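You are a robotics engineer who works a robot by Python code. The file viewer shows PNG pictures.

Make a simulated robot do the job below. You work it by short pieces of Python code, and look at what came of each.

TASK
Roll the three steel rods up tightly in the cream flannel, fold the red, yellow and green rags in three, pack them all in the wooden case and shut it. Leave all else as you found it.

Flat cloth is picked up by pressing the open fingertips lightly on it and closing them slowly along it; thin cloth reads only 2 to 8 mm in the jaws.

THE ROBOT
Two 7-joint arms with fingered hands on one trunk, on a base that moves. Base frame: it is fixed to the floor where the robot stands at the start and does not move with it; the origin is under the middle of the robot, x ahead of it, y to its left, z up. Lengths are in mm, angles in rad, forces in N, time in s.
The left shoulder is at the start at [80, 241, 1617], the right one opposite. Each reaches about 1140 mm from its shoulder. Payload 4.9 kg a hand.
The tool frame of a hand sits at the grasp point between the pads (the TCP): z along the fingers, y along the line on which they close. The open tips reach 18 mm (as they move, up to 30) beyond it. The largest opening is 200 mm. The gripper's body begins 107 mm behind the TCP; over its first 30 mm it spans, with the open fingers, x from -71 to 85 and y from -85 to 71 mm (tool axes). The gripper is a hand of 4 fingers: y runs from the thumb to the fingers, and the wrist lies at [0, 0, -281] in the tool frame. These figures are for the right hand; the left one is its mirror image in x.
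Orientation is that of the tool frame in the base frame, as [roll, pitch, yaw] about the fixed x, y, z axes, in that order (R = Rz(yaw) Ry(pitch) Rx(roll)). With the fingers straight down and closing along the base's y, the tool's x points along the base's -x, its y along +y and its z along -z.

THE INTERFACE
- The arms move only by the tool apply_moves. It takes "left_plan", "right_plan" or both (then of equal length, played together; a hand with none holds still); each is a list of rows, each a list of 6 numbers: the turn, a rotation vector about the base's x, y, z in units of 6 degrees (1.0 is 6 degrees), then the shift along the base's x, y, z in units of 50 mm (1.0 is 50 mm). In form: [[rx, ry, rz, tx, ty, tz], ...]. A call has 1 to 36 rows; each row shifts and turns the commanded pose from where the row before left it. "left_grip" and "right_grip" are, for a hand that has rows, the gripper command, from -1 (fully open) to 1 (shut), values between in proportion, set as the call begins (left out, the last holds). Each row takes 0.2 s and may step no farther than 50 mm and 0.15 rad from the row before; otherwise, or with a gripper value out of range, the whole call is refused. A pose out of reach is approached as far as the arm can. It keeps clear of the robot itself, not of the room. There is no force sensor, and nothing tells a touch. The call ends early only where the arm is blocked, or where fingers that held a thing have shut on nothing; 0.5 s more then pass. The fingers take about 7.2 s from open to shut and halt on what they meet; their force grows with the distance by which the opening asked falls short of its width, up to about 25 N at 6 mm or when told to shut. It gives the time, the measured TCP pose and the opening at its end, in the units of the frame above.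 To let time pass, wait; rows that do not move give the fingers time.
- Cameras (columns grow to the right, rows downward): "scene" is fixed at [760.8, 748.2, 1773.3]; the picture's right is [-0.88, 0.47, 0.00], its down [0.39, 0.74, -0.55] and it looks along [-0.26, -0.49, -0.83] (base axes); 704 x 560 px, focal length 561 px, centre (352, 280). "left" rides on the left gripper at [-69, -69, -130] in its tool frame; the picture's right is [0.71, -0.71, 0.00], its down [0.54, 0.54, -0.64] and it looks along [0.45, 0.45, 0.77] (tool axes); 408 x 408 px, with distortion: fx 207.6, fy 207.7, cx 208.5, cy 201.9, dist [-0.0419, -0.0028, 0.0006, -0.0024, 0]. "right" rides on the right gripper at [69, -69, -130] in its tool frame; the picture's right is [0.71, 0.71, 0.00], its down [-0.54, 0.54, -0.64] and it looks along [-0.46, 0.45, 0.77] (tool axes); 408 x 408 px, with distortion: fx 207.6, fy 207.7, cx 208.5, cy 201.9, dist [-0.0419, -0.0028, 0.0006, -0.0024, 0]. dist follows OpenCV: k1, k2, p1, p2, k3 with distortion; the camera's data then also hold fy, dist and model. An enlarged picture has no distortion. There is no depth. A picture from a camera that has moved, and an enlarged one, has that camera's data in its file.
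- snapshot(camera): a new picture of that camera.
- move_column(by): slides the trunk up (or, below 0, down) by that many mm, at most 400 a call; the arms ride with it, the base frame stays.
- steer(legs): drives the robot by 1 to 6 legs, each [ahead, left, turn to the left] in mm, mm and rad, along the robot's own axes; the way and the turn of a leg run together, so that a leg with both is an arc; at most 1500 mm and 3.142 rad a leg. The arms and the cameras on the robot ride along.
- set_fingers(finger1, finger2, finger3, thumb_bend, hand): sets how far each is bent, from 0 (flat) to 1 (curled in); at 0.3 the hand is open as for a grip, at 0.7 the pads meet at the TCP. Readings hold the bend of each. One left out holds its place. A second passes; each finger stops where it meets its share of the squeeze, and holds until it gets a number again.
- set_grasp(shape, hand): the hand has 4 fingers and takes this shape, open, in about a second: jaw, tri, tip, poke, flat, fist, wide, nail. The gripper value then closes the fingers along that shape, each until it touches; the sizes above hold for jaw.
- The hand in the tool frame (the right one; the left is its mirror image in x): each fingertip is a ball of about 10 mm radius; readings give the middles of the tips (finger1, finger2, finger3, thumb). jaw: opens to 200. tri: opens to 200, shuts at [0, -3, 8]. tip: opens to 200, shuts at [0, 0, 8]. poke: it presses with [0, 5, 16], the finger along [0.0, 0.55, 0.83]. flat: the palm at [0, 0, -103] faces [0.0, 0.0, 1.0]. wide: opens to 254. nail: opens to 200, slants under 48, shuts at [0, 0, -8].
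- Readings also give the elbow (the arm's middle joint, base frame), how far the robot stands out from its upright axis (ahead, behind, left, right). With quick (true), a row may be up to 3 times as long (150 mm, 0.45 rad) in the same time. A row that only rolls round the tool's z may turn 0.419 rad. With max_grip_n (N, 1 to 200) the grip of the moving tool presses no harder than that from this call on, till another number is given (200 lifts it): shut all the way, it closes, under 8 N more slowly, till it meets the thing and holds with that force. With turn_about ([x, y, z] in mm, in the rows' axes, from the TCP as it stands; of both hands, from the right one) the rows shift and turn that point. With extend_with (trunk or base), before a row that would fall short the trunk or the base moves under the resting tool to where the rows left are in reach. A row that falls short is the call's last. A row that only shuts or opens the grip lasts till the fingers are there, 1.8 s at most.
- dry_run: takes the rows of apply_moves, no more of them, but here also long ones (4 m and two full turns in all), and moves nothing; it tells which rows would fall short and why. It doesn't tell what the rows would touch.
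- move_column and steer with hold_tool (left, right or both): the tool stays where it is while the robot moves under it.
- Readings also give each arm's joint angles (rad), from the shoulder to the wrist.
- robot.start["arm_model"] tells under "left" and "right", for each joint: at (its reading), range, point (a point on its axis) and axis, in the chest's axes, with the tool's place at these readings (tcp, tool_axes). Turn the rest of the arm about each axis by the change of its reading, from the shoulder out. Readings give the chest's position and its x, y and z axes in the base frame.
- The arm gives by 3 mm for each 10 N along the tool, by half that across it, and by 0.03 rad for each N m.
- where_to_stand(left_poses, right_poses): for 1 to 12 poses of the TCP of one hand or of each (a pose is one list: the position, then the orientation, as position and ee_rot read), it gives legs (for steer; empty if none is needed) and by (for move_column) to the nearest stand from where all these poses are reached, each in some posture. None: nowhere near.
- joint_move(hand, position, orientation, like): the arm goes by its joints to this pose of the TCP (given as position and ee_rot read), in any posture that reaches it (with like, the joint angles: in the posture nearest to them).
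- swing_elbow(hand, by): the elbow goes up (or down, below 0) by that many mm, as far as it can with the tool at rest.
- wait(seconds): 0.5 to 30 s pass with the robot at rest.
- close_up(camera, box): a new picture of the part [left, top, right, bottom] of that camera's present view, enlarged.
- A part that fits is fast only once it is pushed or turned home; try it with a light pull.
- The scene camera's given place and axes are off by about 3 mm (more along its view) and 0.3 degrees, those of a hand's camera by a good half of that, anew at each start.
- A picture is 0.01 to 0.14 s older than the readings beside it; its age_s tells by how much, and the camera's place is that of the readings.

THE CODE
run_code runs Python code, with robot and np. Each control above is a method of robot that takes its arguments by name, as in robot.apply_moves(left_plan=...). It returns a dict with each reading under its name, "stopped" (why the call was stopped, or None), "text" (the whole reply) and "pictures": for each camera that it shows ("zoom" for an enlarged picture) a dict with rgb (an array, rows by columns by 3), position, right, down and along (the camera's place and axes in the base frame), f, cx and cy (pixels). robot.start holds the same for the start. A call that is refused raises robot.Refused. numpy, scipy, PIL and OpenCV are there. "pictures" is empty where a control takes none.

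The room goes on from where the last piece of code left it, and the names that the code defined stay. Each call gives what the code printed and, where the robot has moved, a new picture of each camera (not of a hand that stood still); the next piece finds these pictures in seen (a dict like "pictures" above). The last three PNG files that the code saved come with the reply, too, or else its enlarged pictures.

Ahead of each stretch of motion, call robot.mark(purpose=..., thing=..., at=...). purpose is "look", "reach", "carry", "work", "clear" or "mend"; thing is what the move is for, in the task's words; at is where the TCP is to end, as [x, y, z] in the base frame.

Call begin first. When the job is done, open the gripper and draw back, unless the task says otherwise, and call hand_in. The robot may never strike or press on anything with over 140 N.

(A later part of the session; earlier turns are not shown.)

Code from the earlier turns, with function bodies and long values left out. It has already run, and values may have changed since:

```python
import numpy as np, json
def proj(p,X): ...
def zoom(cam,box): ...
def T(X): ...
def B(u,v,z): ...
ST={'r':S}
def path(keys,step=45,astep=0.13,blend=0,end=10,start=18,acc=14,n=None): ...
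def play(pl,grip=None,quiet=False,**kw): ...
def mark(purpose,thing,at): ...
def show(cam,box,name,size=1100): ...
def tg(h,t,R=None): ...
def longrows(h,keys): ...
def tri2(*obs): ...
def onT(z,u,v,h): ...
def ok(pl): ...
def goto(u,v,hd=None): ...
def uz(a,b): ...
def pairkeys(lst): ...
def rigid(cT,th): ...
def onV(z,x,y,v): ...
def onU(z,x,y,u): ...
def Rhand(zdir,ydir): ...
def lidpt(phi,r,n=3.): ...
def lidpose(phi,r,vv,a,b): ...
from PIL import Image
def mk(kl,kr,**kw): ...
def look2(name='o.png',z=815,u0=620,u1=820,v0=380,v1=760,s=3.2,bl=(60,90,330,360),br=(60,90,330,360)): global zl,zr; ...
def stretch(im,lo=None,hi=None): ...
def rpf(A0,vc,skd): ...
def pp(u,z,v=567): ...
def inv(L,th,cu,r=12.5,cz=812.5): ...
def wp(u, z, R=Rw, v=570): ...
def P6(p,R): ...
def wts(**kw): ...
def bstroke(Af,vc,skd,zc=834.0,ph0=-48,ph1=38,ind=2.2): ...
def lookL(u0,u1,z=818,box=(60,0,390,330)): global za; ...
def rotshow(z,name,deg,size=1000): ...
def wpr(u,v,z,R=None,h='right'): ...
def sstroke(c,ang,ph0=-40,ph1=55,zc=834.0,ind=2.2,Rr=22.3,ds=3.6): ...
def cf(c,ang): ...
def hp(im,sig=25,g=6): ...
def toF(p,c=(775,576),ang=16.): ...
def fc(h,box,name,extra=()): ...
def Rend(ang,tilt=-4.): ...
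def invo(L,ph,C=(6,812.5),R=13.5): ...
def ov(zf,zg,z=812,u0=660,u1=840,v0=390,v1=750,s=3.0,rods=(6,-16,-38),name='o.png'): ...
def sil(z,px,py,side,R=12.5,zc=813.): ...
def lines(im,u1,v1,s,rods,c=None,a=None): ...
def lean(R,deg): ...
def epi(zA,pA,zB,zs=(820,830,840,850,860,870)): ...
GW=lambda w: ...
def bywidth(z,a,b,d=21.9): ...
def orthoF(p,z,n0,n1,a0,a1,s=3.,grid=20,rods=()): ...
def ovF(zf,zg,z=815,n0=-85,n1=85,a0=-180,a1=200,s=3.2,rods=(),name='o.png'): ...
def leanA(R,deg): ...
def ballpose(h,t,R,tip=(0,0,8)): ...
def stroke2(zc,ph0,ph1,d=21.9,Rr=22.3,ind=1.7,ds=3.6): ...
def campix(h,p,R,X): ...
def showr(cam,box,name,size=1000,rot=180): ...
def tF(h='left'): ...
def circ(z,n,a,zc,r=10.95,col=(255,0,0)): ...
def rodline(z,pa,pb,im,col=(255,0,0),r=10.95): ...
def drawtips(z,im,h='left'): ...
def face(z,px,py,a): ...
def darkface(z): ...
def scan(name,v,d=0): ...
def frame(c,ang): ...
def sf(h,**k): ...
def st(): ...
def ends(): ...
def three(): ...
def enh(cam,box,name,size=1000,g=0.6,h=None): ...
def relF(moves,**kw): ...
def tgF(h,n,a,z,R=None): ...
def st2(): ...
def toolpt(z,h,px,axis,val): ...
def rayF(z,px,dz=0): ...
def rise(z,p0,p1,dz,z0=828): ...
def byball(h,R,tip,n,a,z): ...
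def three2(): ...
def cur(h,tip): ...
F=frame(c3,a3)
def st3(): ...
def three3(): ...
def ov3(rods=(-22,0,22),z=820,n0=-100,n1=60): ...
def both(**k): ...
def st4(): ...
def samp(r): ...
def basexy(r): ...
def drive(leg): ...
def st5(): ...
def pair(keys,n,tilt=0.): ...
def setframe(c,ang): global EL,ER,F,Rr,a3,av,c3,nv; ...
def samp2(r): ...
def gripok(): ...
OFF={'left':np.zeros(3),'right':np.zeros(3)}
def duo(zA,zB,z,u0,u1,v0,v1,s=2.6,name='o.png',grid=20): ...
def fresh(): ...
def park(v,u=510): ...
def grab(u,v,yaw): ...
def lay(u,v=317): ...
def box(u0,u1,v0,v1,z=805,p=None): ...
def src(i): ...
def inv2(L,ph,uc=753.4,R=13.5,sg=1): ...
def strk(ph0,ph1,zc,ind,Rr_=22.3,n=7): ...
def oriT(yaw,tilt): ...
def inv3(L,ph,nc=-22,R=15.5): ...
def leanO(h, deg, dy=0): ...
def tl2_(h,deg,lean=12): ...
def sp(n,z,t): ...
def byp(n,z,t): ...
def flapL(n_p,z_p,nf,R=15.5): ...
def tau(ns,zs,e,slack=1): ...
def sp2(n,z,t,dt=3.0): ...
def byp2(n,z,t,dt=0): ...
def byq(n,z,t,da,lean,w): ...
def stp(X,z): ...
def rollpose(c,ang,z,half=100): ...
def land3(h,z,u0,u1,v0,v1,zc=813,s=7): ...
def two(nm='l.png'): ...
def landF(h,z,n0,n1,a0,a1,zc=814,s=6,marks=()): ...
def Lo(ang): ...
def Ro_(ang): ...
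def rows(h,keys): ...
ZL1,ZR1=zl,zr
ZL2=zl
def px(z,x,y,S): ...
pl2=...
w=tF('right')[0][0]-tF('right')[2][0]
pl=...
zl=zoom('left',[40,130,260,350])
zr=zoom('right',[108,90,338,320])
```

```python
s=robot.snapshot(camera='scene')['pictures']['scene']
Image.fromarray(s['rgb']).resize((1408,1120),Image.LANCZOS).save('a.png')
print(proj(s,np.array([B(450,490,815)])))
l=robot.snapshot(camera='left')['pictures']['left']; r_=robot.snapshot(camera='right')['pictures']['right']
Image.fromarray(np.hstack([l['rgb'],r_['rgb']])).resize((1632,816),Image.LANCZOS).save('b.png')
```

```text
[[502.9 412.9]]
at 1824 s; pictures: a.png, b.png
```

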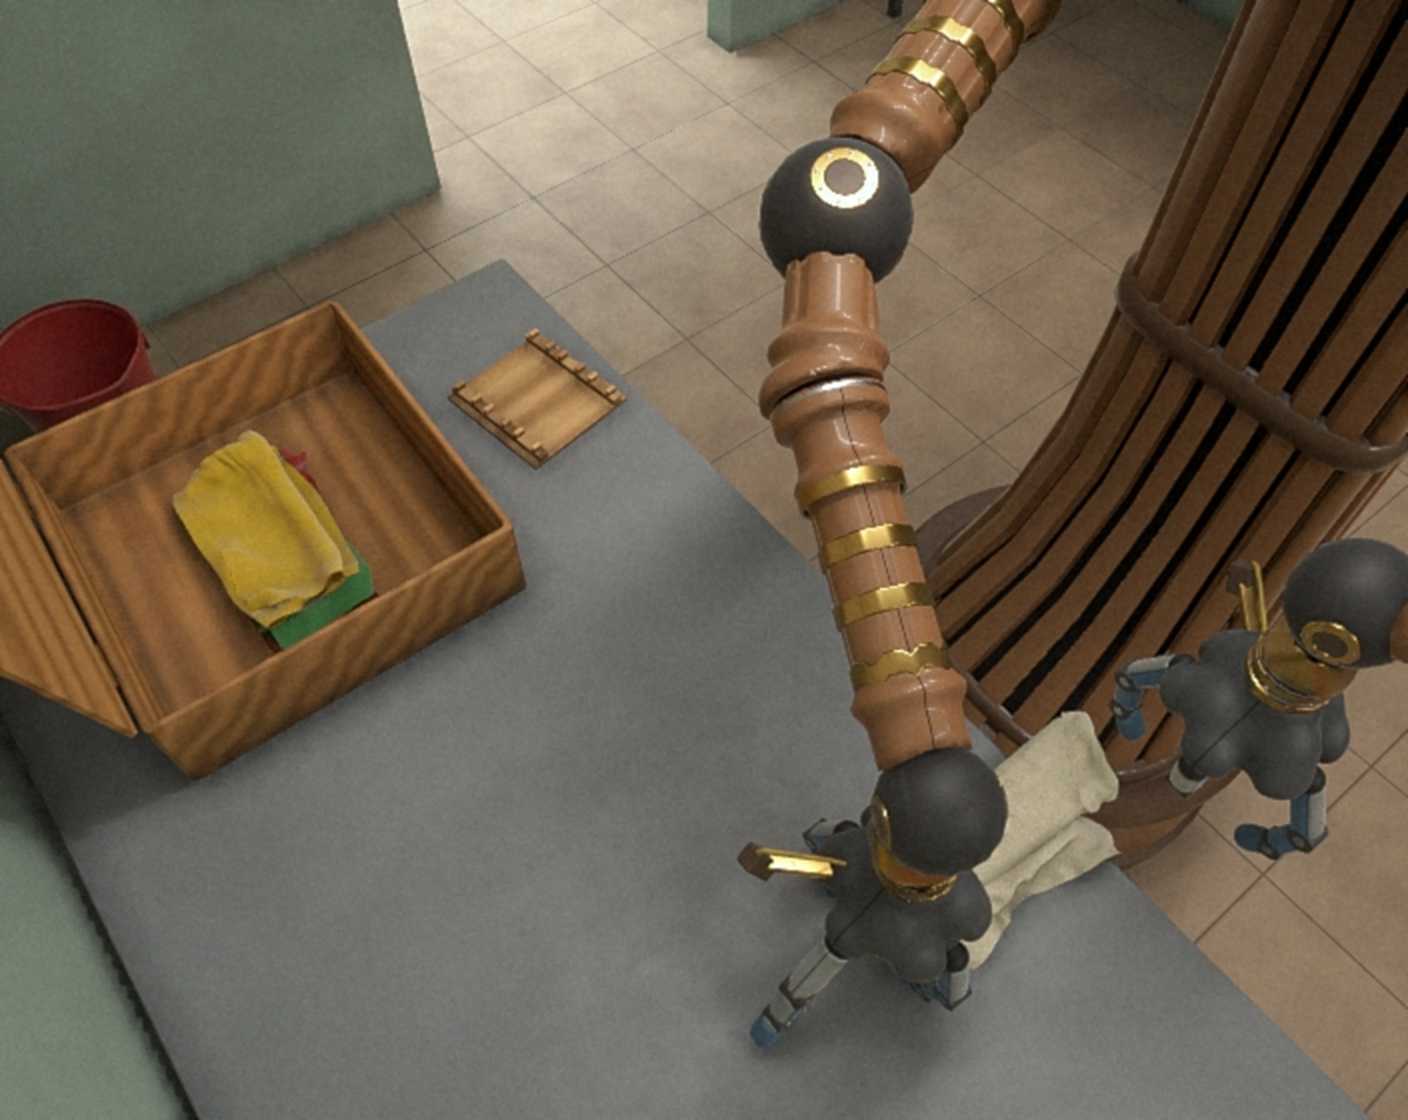

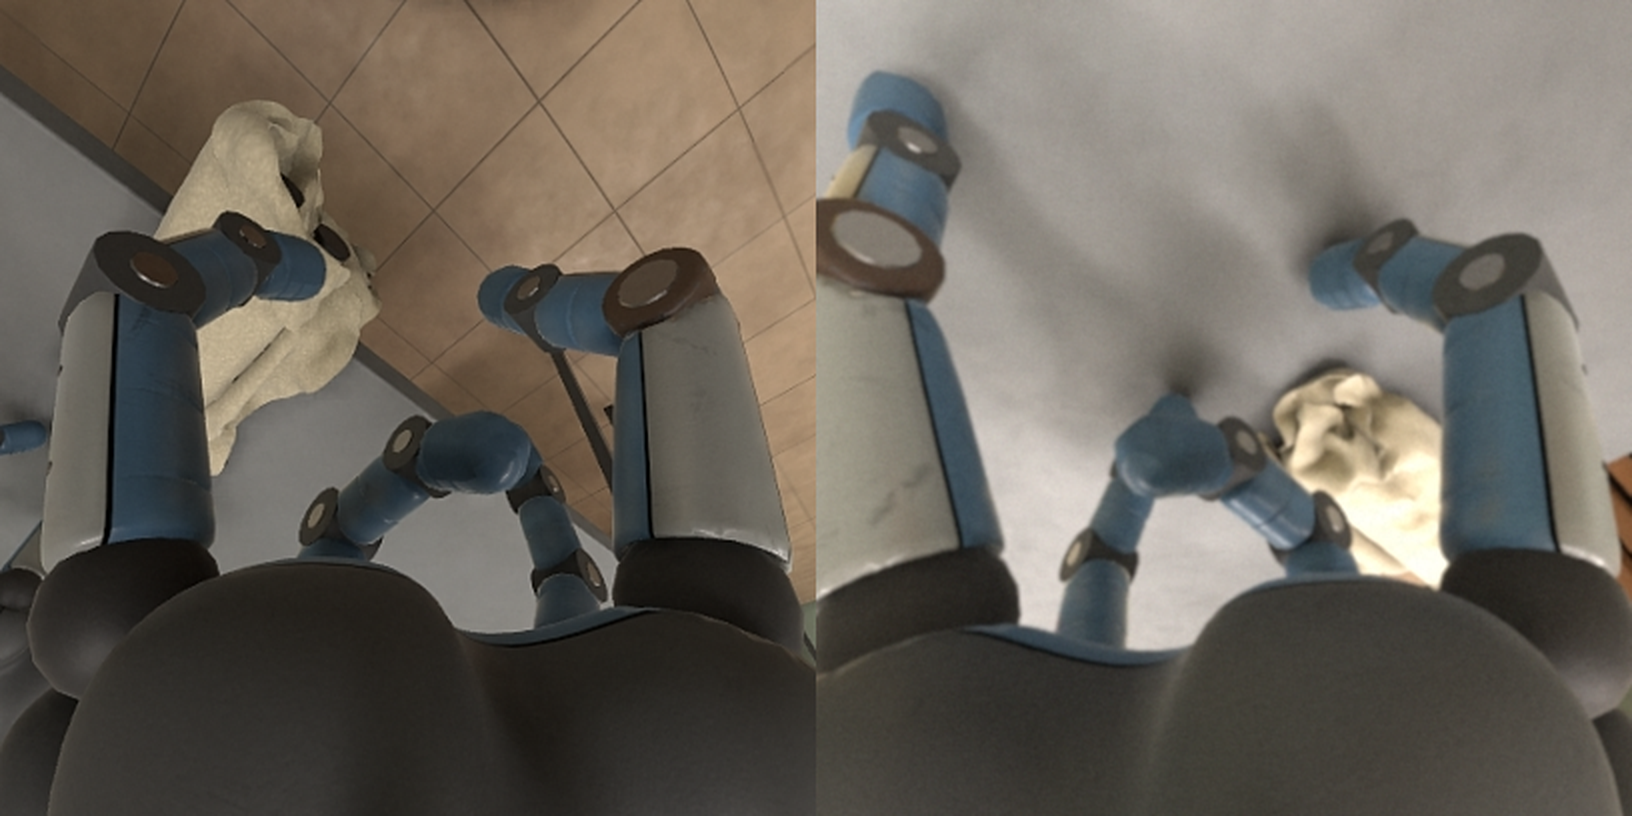

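```python
z1=show('left',(50,30,250,250),'a.png',1100)
z2=show('scene',(440,330,600,510),'b.png',1100)
z3=show('right',(200,160,340,300),'c.png',900)
print(ST['r']['text'][:3000])
```

```text
t: 1824.4
left_position: [228.8, 608.8, 889.7]
left_ee_rot: [-3.14, 0.003, 1.745]
left_grip_width: 59.5
left_shape: fingers
left_bend: [0.5, 1.0, 0.5, 0.56]
left_fingertips: [[-59.7, 0.1, 8.0], [0.7, -25.5, -57.1], [60.2, 0.4, 8.5], [-0.6, -44.7, 8.2]]
left_joint angles: [1.107, 1.702, -2.196, 2.405, 1.164, -1.063, 1.367]
left_elbow: [58.0, 920.0, 1388.0]
right_position: [511.7, 584.6, 823.0]
right_ee_rot: [3.14, 0.002, -1.394]
right_grip_width: 119.5
right_shape: fingers
right_bend: [0.53, 1.0, 0.6, 0.26]
right_fingertips: [[52.9, 0.3, 8.2], [0.8, -26.5, -56.4], [-35.5, -0.3, 8.0], [0.0, -124.1, 1.7]]
right_joint angles: [-0.175, 1.332, -1.794, 0.942, 1.503, -1.248, -1.993]
right_elbow: [372.0, 211.0, 1239.0]
left joints allow a turn about the tool's z of: [4.538, -2.094]
right joints allow a turn about the tool's z of: [5.061, -0.873]
trunk travel left (down, up): [-371.0, 469.0]
robot x, y, heading: [-140.3, 248.4, 0.165]
stands out: [840.0, 300.0, 720.0, 330.0]
chest position: [-135.2, 255.0, 1353.8]
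chest axes: [[0.9853, 0.171, -0.0046], [-0.171, 0.9853, -0.0025], [0.0041, 0.0033, 1.0]]
at 1824 s; pictures: a.png, b.png, c.png
```

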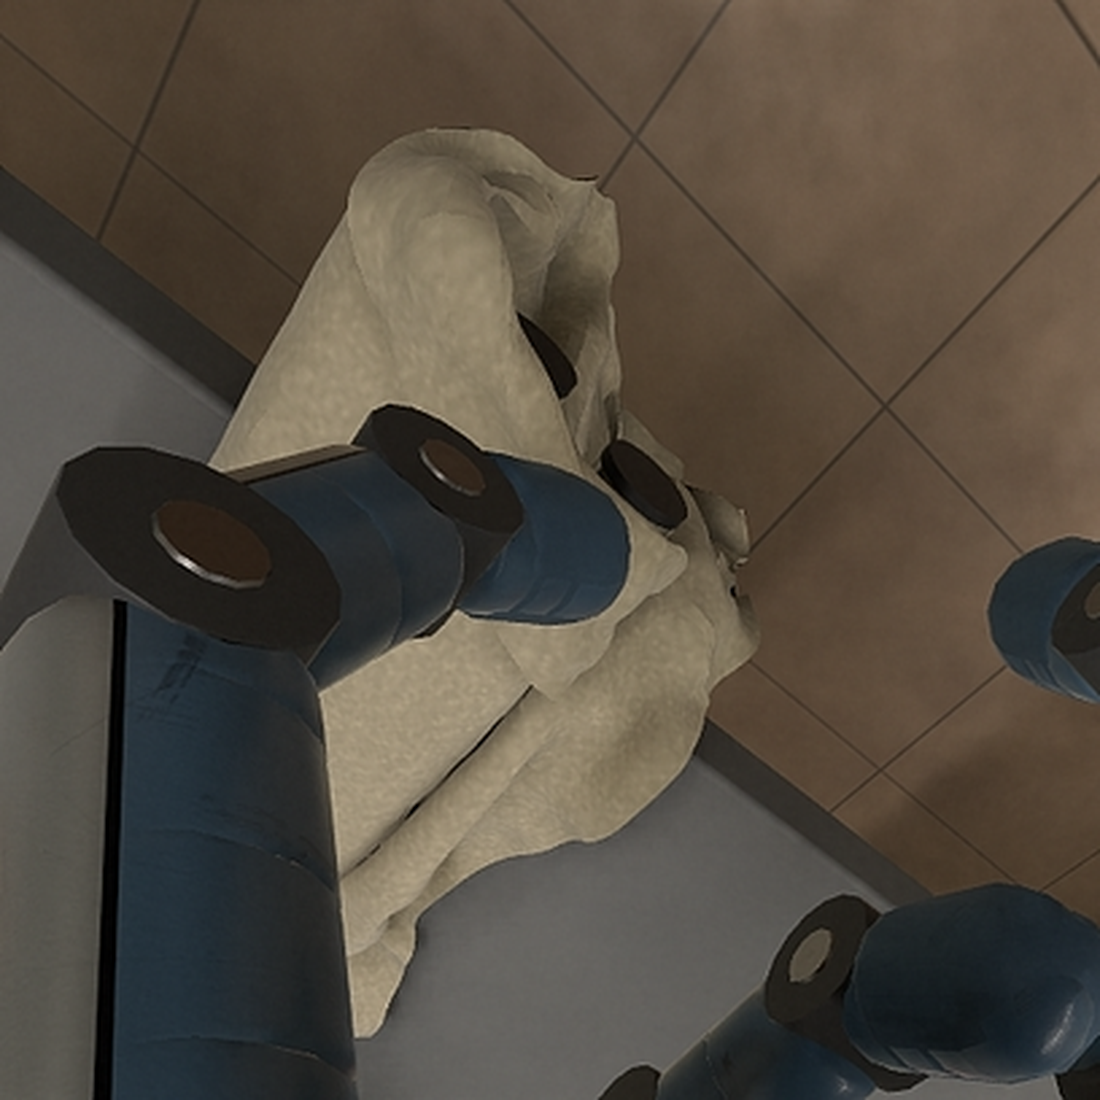

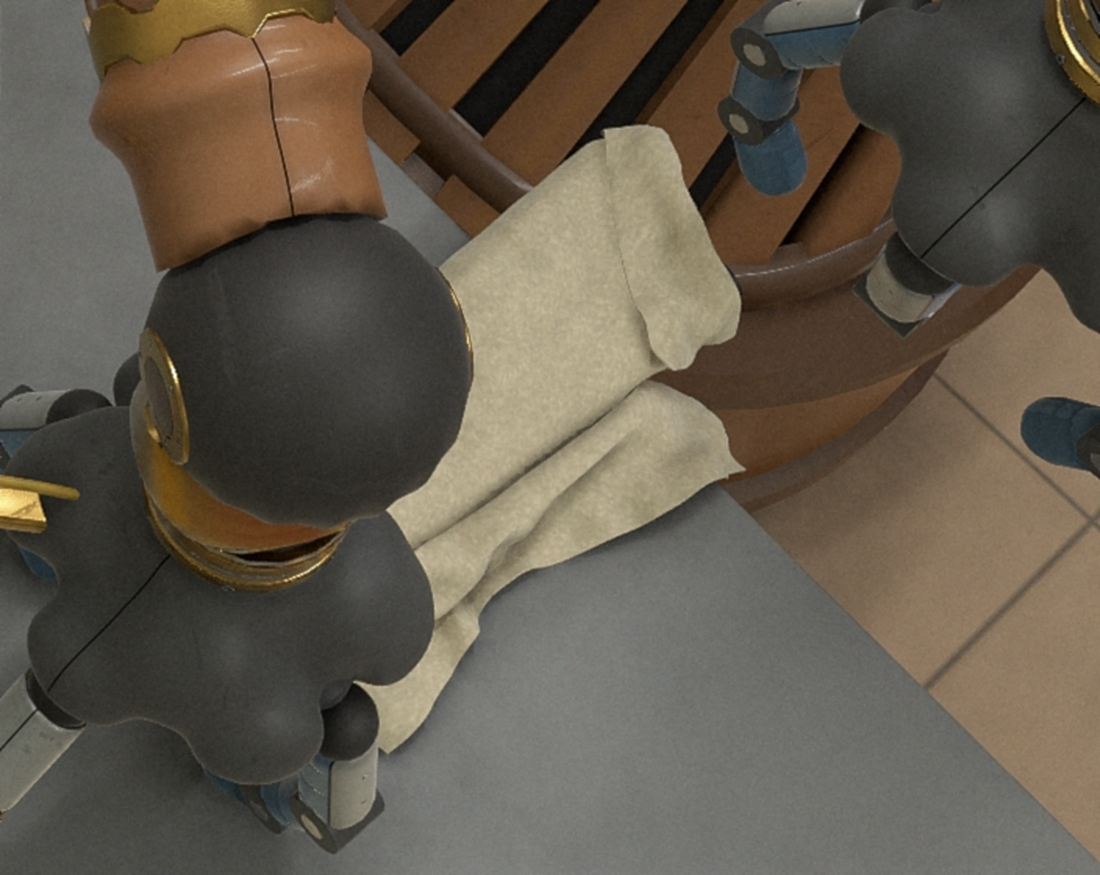

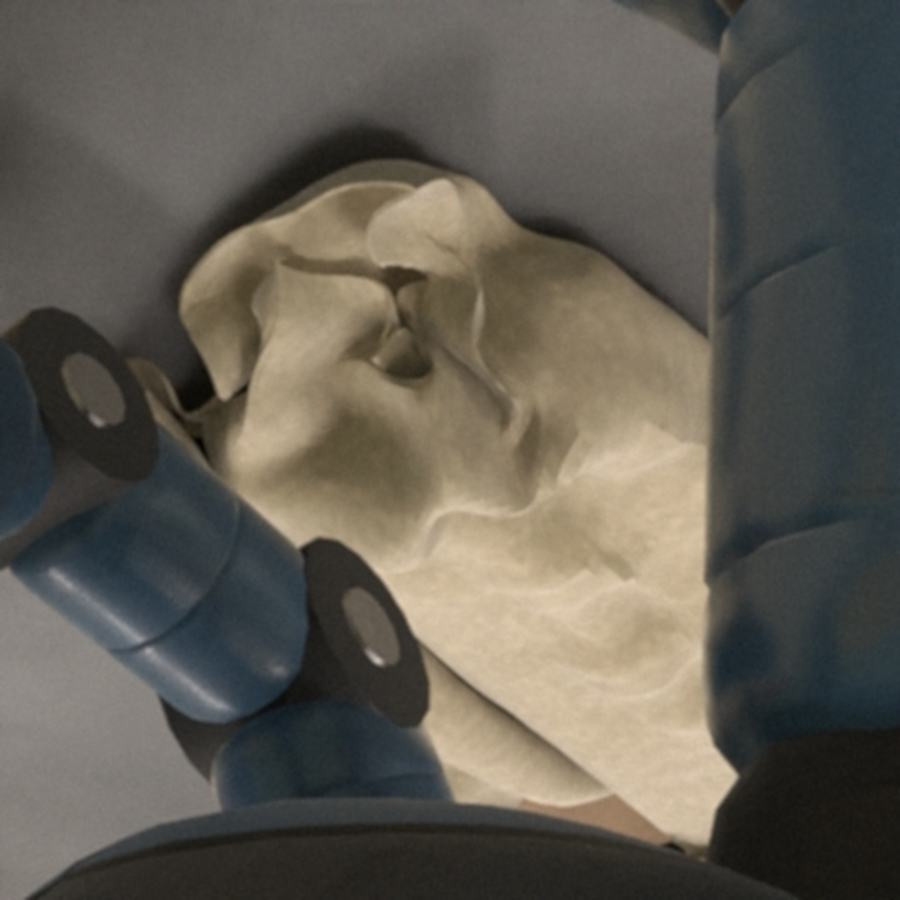

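```python
zr=zoom('right',[170,120,370,320])
a=landF('right',zr,-70,90,-200,-40,zc=808,s=7)
Image.fromarray(a).save('o.png')
print(tF('right'),tF('left'),OFF)
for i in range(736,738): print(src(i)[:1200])
```

```text
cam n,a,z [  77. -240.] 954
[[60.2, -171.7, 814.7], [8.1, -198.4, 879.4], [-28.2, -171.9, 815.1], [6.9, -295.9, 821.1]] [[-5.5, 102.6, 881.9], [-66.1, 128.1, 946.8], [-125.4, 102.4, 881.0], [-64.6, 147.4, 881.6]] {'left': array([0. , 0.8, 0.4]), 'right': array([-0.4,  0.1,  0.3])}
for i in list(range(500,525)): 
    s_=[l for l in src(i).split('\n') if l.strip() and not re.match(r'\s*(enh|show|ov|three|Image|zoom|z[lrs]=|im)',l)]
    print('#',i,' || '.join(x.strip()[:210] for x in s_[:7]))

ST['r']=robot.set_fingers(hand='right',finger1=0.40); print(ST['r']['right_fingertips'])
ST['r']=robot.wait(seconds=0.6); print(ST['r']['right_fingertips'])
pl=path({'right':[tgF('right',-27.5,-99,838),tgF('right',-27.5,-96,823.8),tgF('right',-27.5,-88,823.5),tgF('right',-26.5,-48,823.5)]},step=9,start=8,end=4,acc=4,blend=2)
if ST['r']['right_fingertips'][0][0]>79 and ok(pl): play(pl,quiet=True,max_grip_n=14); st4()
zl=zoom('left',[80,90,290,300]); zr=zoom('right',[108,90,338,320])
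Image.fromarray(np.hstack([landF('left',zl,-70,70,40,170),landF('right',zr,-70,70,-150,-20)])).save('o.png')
at 1824 s; pictures: o.png
```

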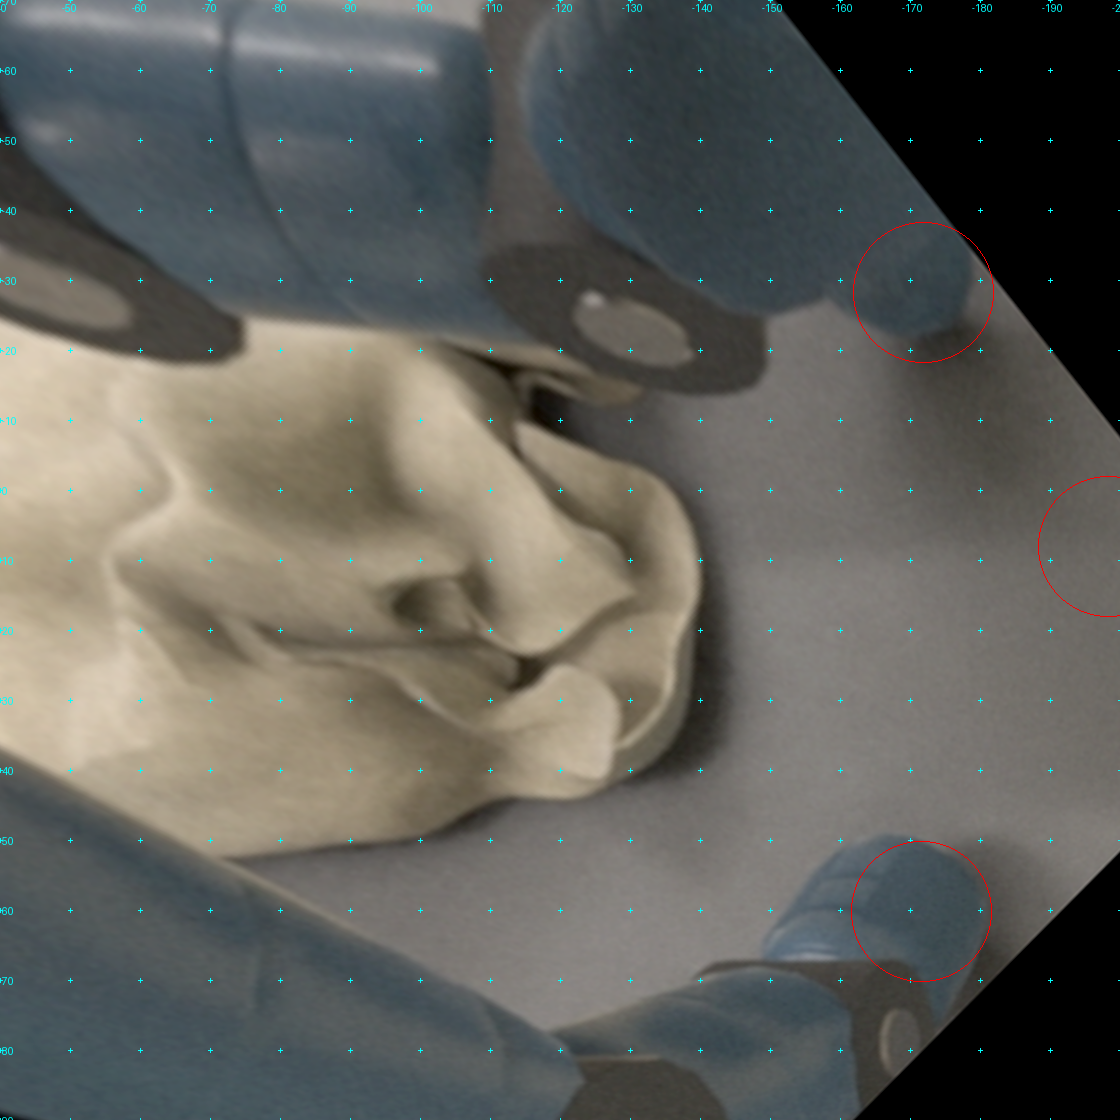

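```python
mark('mend','flannel roll with the three steel rods',F(21,-123,819))
ST['r']=robot.set_fingers(hand='right',finger1=0.605,finger3=0.625)
pl=path({'right':[tgF('right',14,-155,843),tgF('right',21,-126,843),tgF('right',21,-123,830)]},step=14,start=8,end=5,acc=5,blend=5)
if ok(pl): play(pl,quiet=True,max_grip_n=200); print(tF('right'))
zr=zoom('right',[120,100,320,300])
Image.fromarray(landF('right',zr,-50,90,-180,-40,zc=808,s=7)).save('o.png')
```

```text
[[56.5, -122.5, 821.2], [21.7, -149.1, 885.7], [-9.0, -122.6, 821.4], [20.2, -246.0, 826.2]]
cam n,a,z [  90. -191.] 960
at 1827 s; pictures: scene, right, o.png
```

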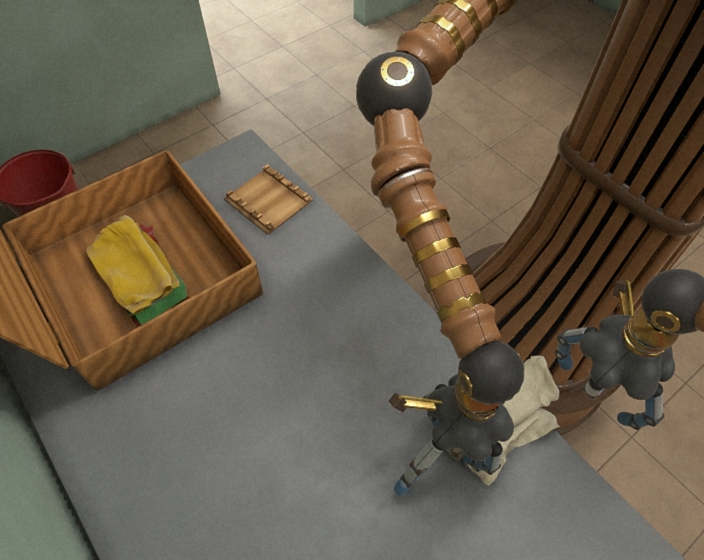

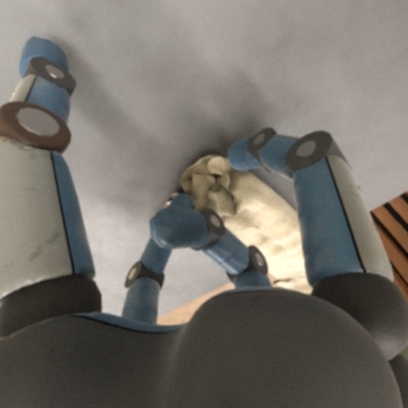

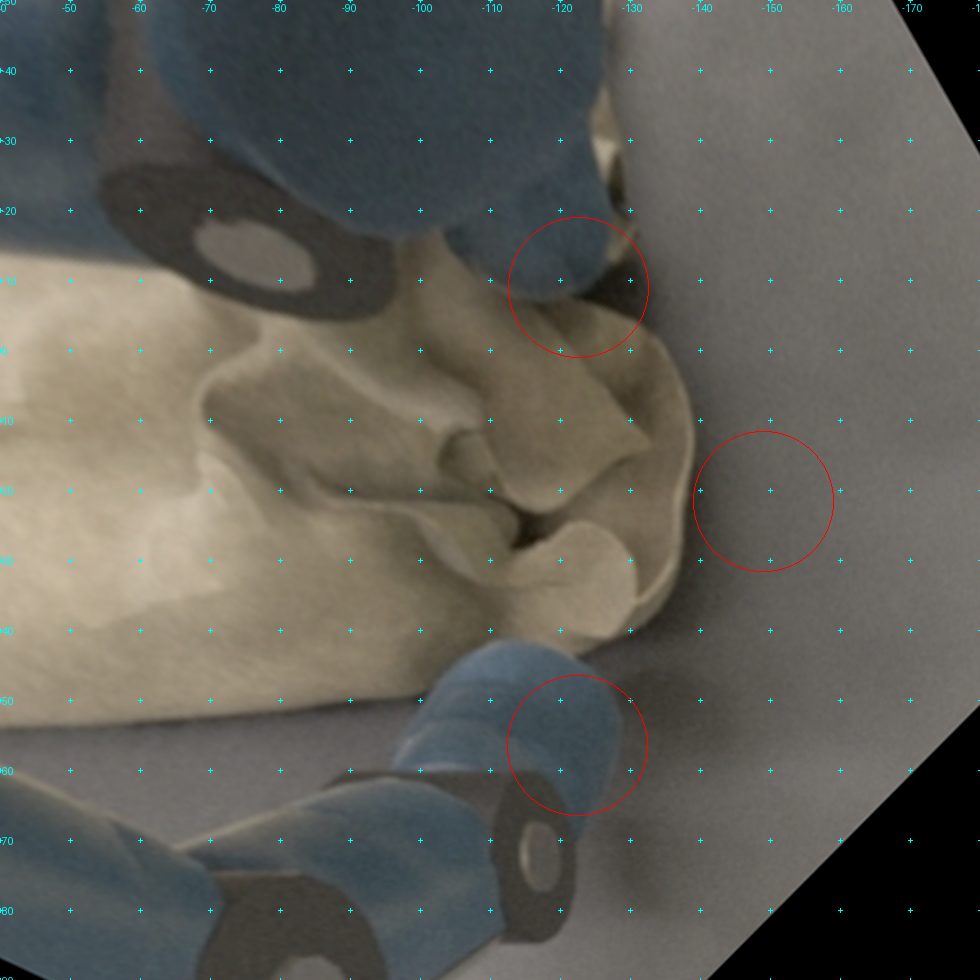

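```python
play(path({'right':[tgF('right',19,-120,819.4)]},step=6,start=5,end=2,acc=2),quiet=True); print(tF('right'))
ST['r']=robot.set_fingers(hand='right',finger1=0.76,finger3=0.76)
ST['r']=robot.wait(seconds=1.0); print(tF('right'),ST['r']['right_fingertips'],ST['r']['right_bend'])
zr=zoom('right',[150,120,290,260])
Image.fromarray(np.array(Image.fromarray(zr['rgb']).resize((900,900),Image.LANCZOS))).point(lambda x:int(255*(x/255)**0.8)).save('l.png')
```

```text
[[54.7, -119.7, 811.4], [19.8, -146.3, 875.9], [-10.8, -119.8, 811.6], [18.4, -243.2, 816.4]]
[[48.2, -119.9, 811.2], [20.0, -146.4, 876.5], [-3.4, -120.9, 812.1], [18.9, -243.3, 816.8]] [[28.7, 0.1, 9.0], [0.8, -26.5, -56.4], [-22.9, -1.1, 7.9], [-0.2, -123.4, 3.2]] [0.62, 1.0, 0.64, 0.29]
at 1831 s; pictures: scene, right, l.png
```

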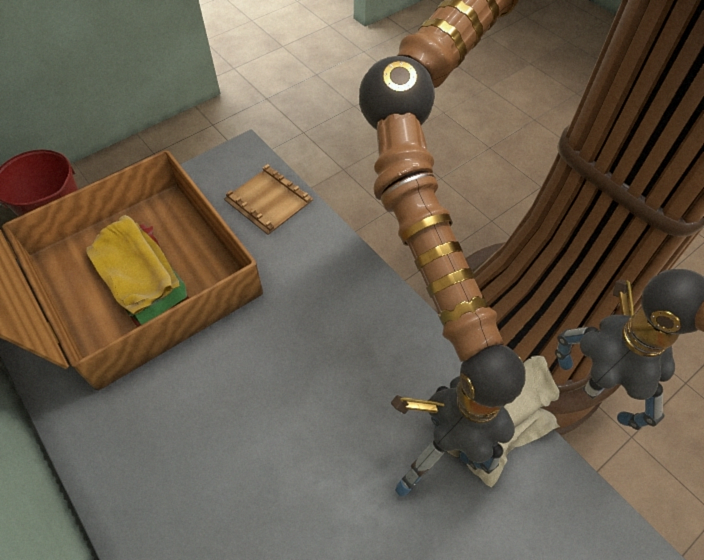

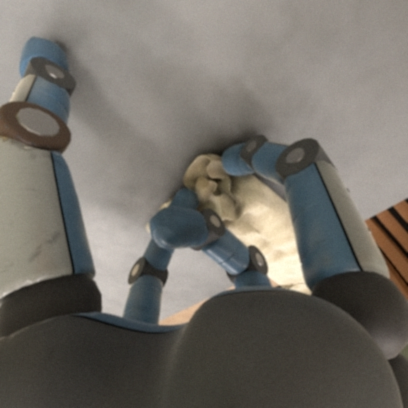

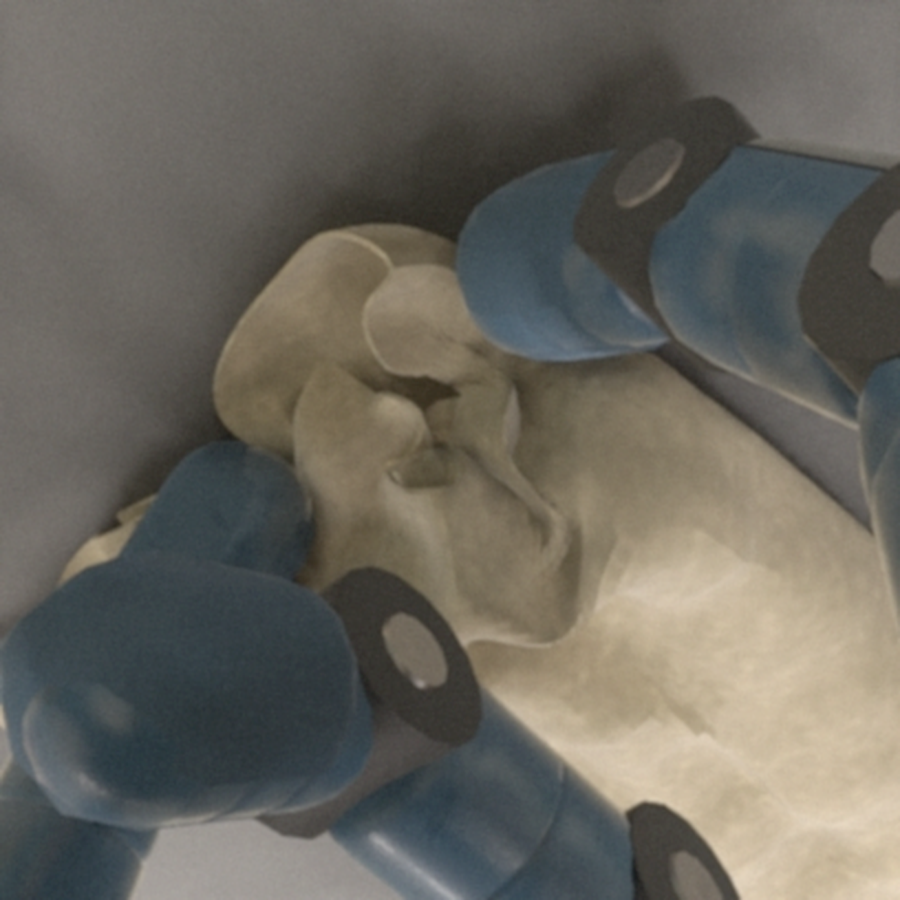

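```python
play(path({'right':[tgF('right',19,-121,822)]},step=3,start=2,end=2,acc=2),quiet=True); print(tF('right'),ST['r']['right_fingertips'])
ST['r']=robot.wait(seconds=1.0); print(tF('right'),ST['r']['right_fingertips'],ST['r']['right_bend'])
zr=zoom('right',[150,120,290,260])
Image.fromarray(np.array(Image.fromarray(zr['rgb']).resize((900,900),Image.LANCZOS))).point(lambda x:int(255*(x/255)**0.8)).save('l.png')
```

```text
[[47.7, -120.5, 812.0], [19.7, -147.1, 877.4], [-4.0, -121.5, 813.1], [18.3, -243.9, 817.6]] [[28.7, 0.1, 9.0], [0.8, -26.5, -56.4], [-22.9, -1.1, 7.9], [-0.2, -123.4, 3.2]]
[[47.3, -120.9, 812.2], [20.0, -147.0, 877.7], [-3.8, -121.5, 813.4], [18.5, -243.9, 818.1]] [[28.2, -0.3, 9.0], [0.8, -26.5, -56.4], [-22.9, -1.1, 7.9], [-0.2, -123.4, 3.2]] [0.62, 1.0, 0.65, 0.29]
at 1832 s; pictures: scene, l.png
```

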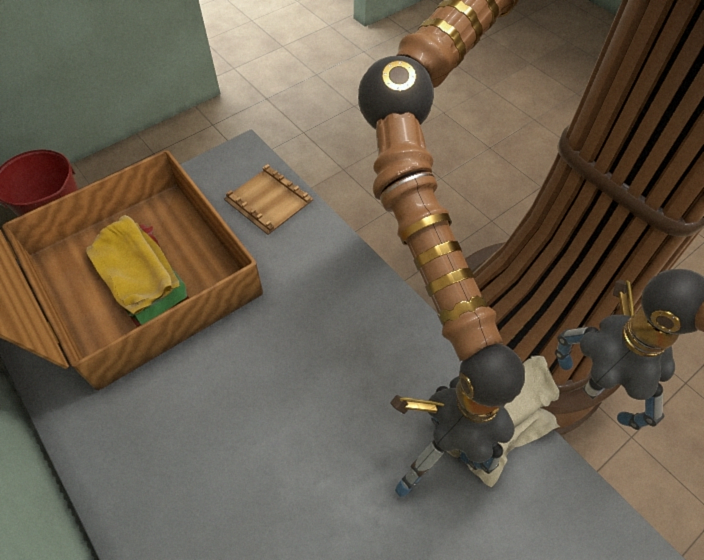

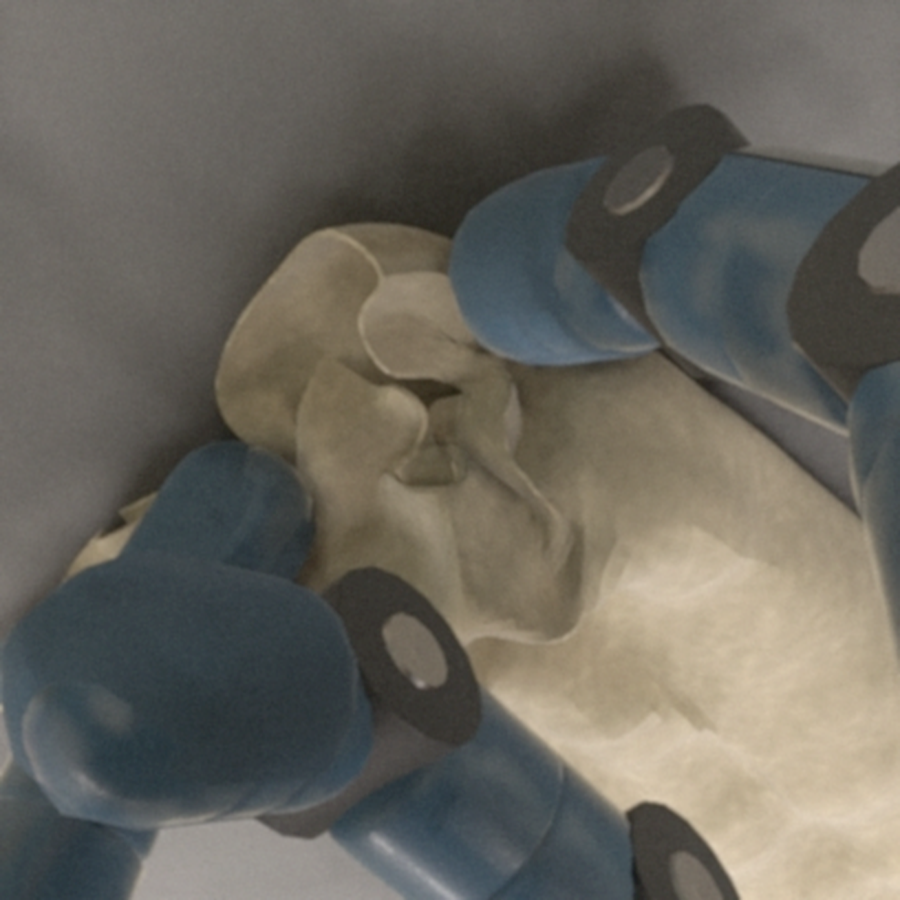

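```python
z1=show('left',(110,70,200,180),'a.png',1100)
im=Image.open('a.png').point(lambda x:int(255*(x/255)**0.6)); im.save('a.png'); print(im.size, T(z1['position']))
zo=zoom('left',[60,30,240,230])
Image.fromarray(landF(None,zo,-70,70,20,160,zc=814,s=7)).save('o.png')
```

```text
(1100, 1100) [ 261.8  491.7 1020. ]
cam n,a,z [  3. 171.] 1020
at 1832 s; pictures: a.png, o.png
```

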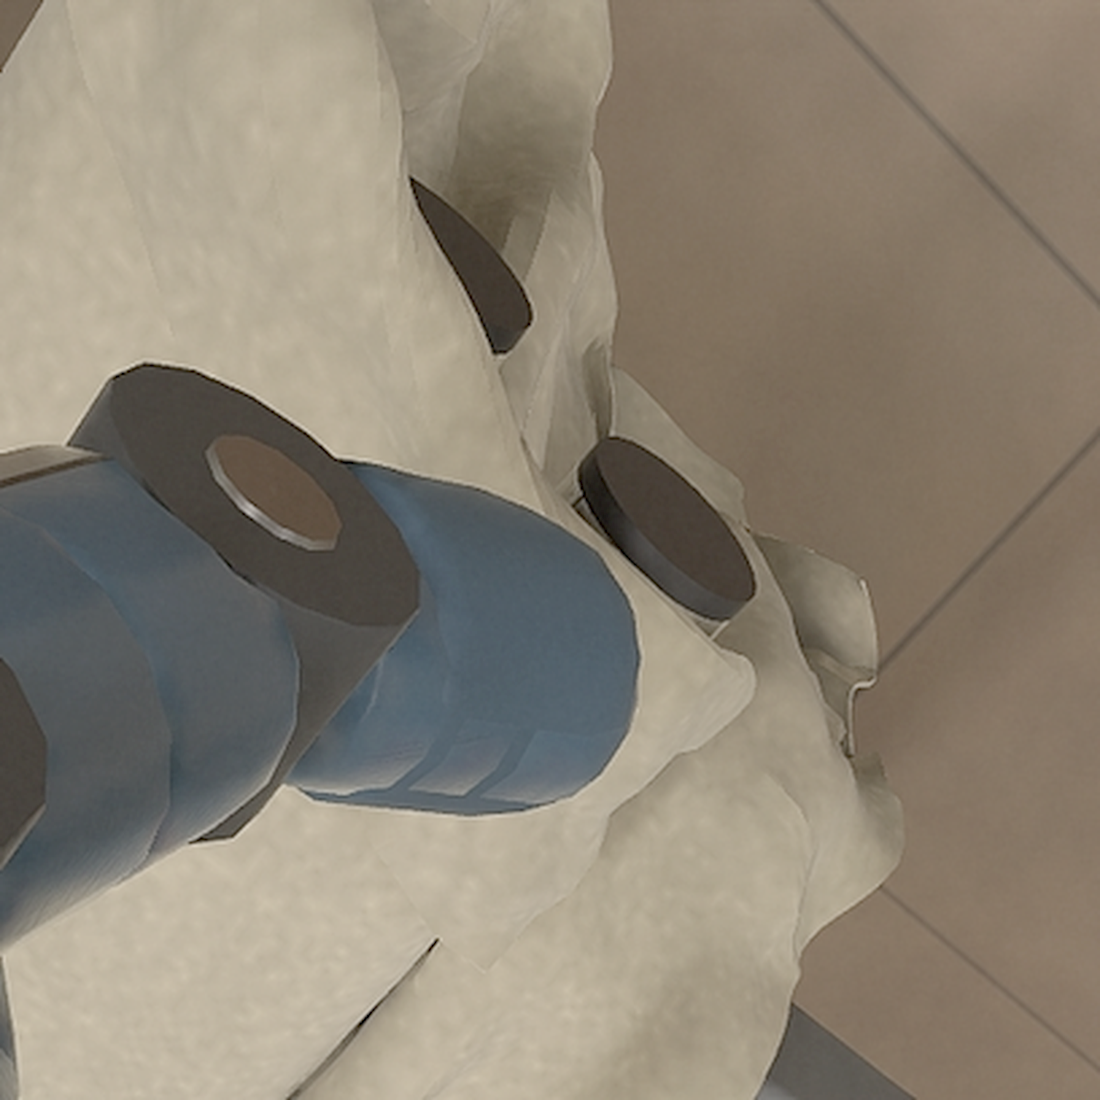

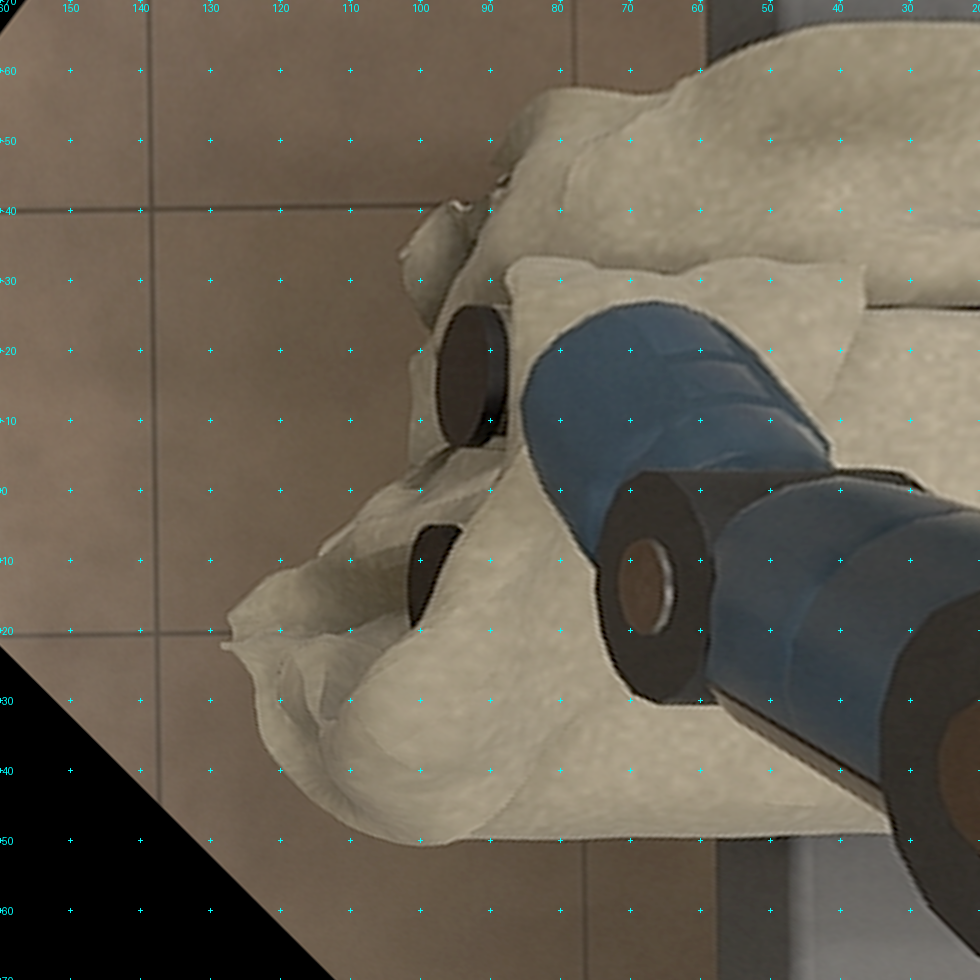

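```python
play(path({'right':[tgF('right',20,-127,820.3)]},step=4,start=3,end=2,acc=2),quiet=True); print(tF('right'),ST['r']['right_fingertips'])
ST['r']=robot.set_fingers(hand='right',finger1=0.77,finger3=0.77)
ST['r']=robot.wait(seconds=0.8); print(tF('right'),ST['r']['right_fingertips'],ST['r']['right_bend'])
zr=zoom('right',[150,120,290,260])
Image.fromarray(np.array(Image.fromarray(zr['rgb']).resize((900,900),Image.LANCZOS))).point(lambda x:int(255*(x/255)**0.8)).save('l.png')
```

```text
[[46.8, -127.1, 811.1], [21.0, -153.0, 876.8], [-2.6, -127.4, 812.5], [19.6, -249.8, 817.0]] [[26.5, -0.7, 9.3], [0.8, -26.5, -56.4], [-22.9, -1.1, 7.9], [-0.2, -123.4, 3.2]]
[[33.4, -126.9, 813.2], [21.0, -153.4, 875.8], [14.2, -126.8, 816.6], [19.5, -250.3, 816.2]] [[13.2, 0.0, 6.2], [0.8, -26.5, -56.4], [-6.0, 0.1, 2.8], [-0.2, -123.4, 3.2]] [0.7, 1.0, 0.72, 0.29]
at 1835 s; pictures: scene, right, l.png
```

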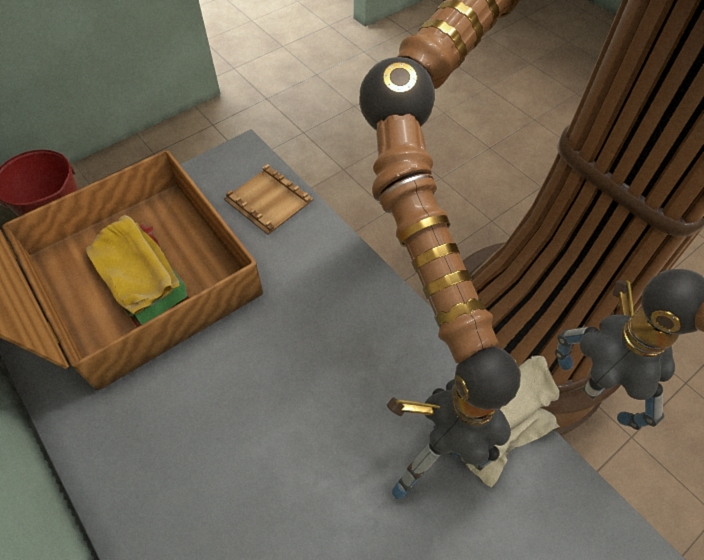

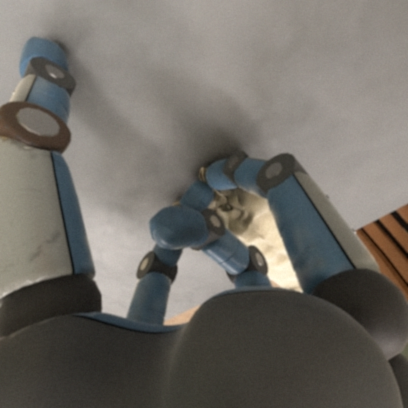

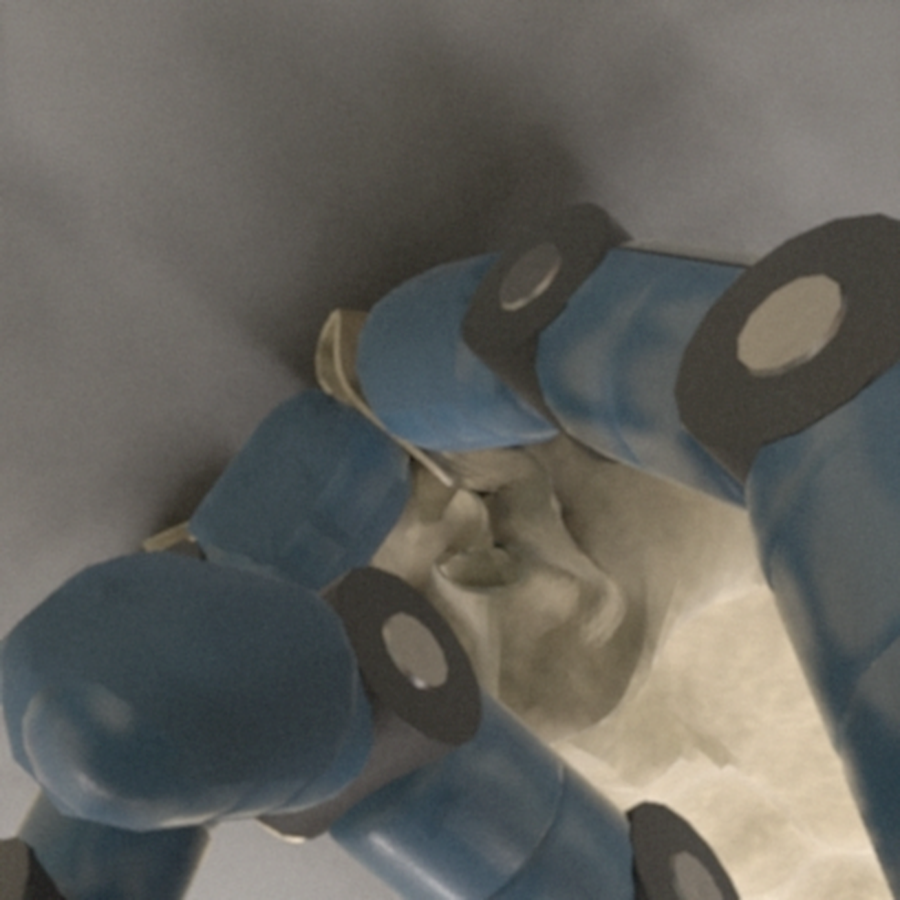

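```python
mark('mend','flannel roll with the three steel rods',F(13,-290,822))
pl=path({'right':[tgF('right',15,-172,822)]},step=10,start=4,end=5,acc=3)
if ok(pl): play(pl,quiet=True); print(tF('right'),ST['r']['right_fingertips'])
zo=zoom('left',[20,30,240,270])
Image.fromarray(landF(None,zo,-80,70,-30,130,zc=814,s=6)).save('o.png')
```

```text
[[28.2, -171.3, 814.6], [15.9, -197.9, 877.1], [9.2, -170.2, 817.8], [14.4, -294.6, 817.2]] [[13.2, 0.0, 6.2], [0.8, -26.5, -56.4], [-5.8, 1.0, 3.0], [-0.2, -123.4, 3.2]]
cam n,a,z [  3. 171.] 1020
at 1837 s; pictures: scene, right, o.png
```

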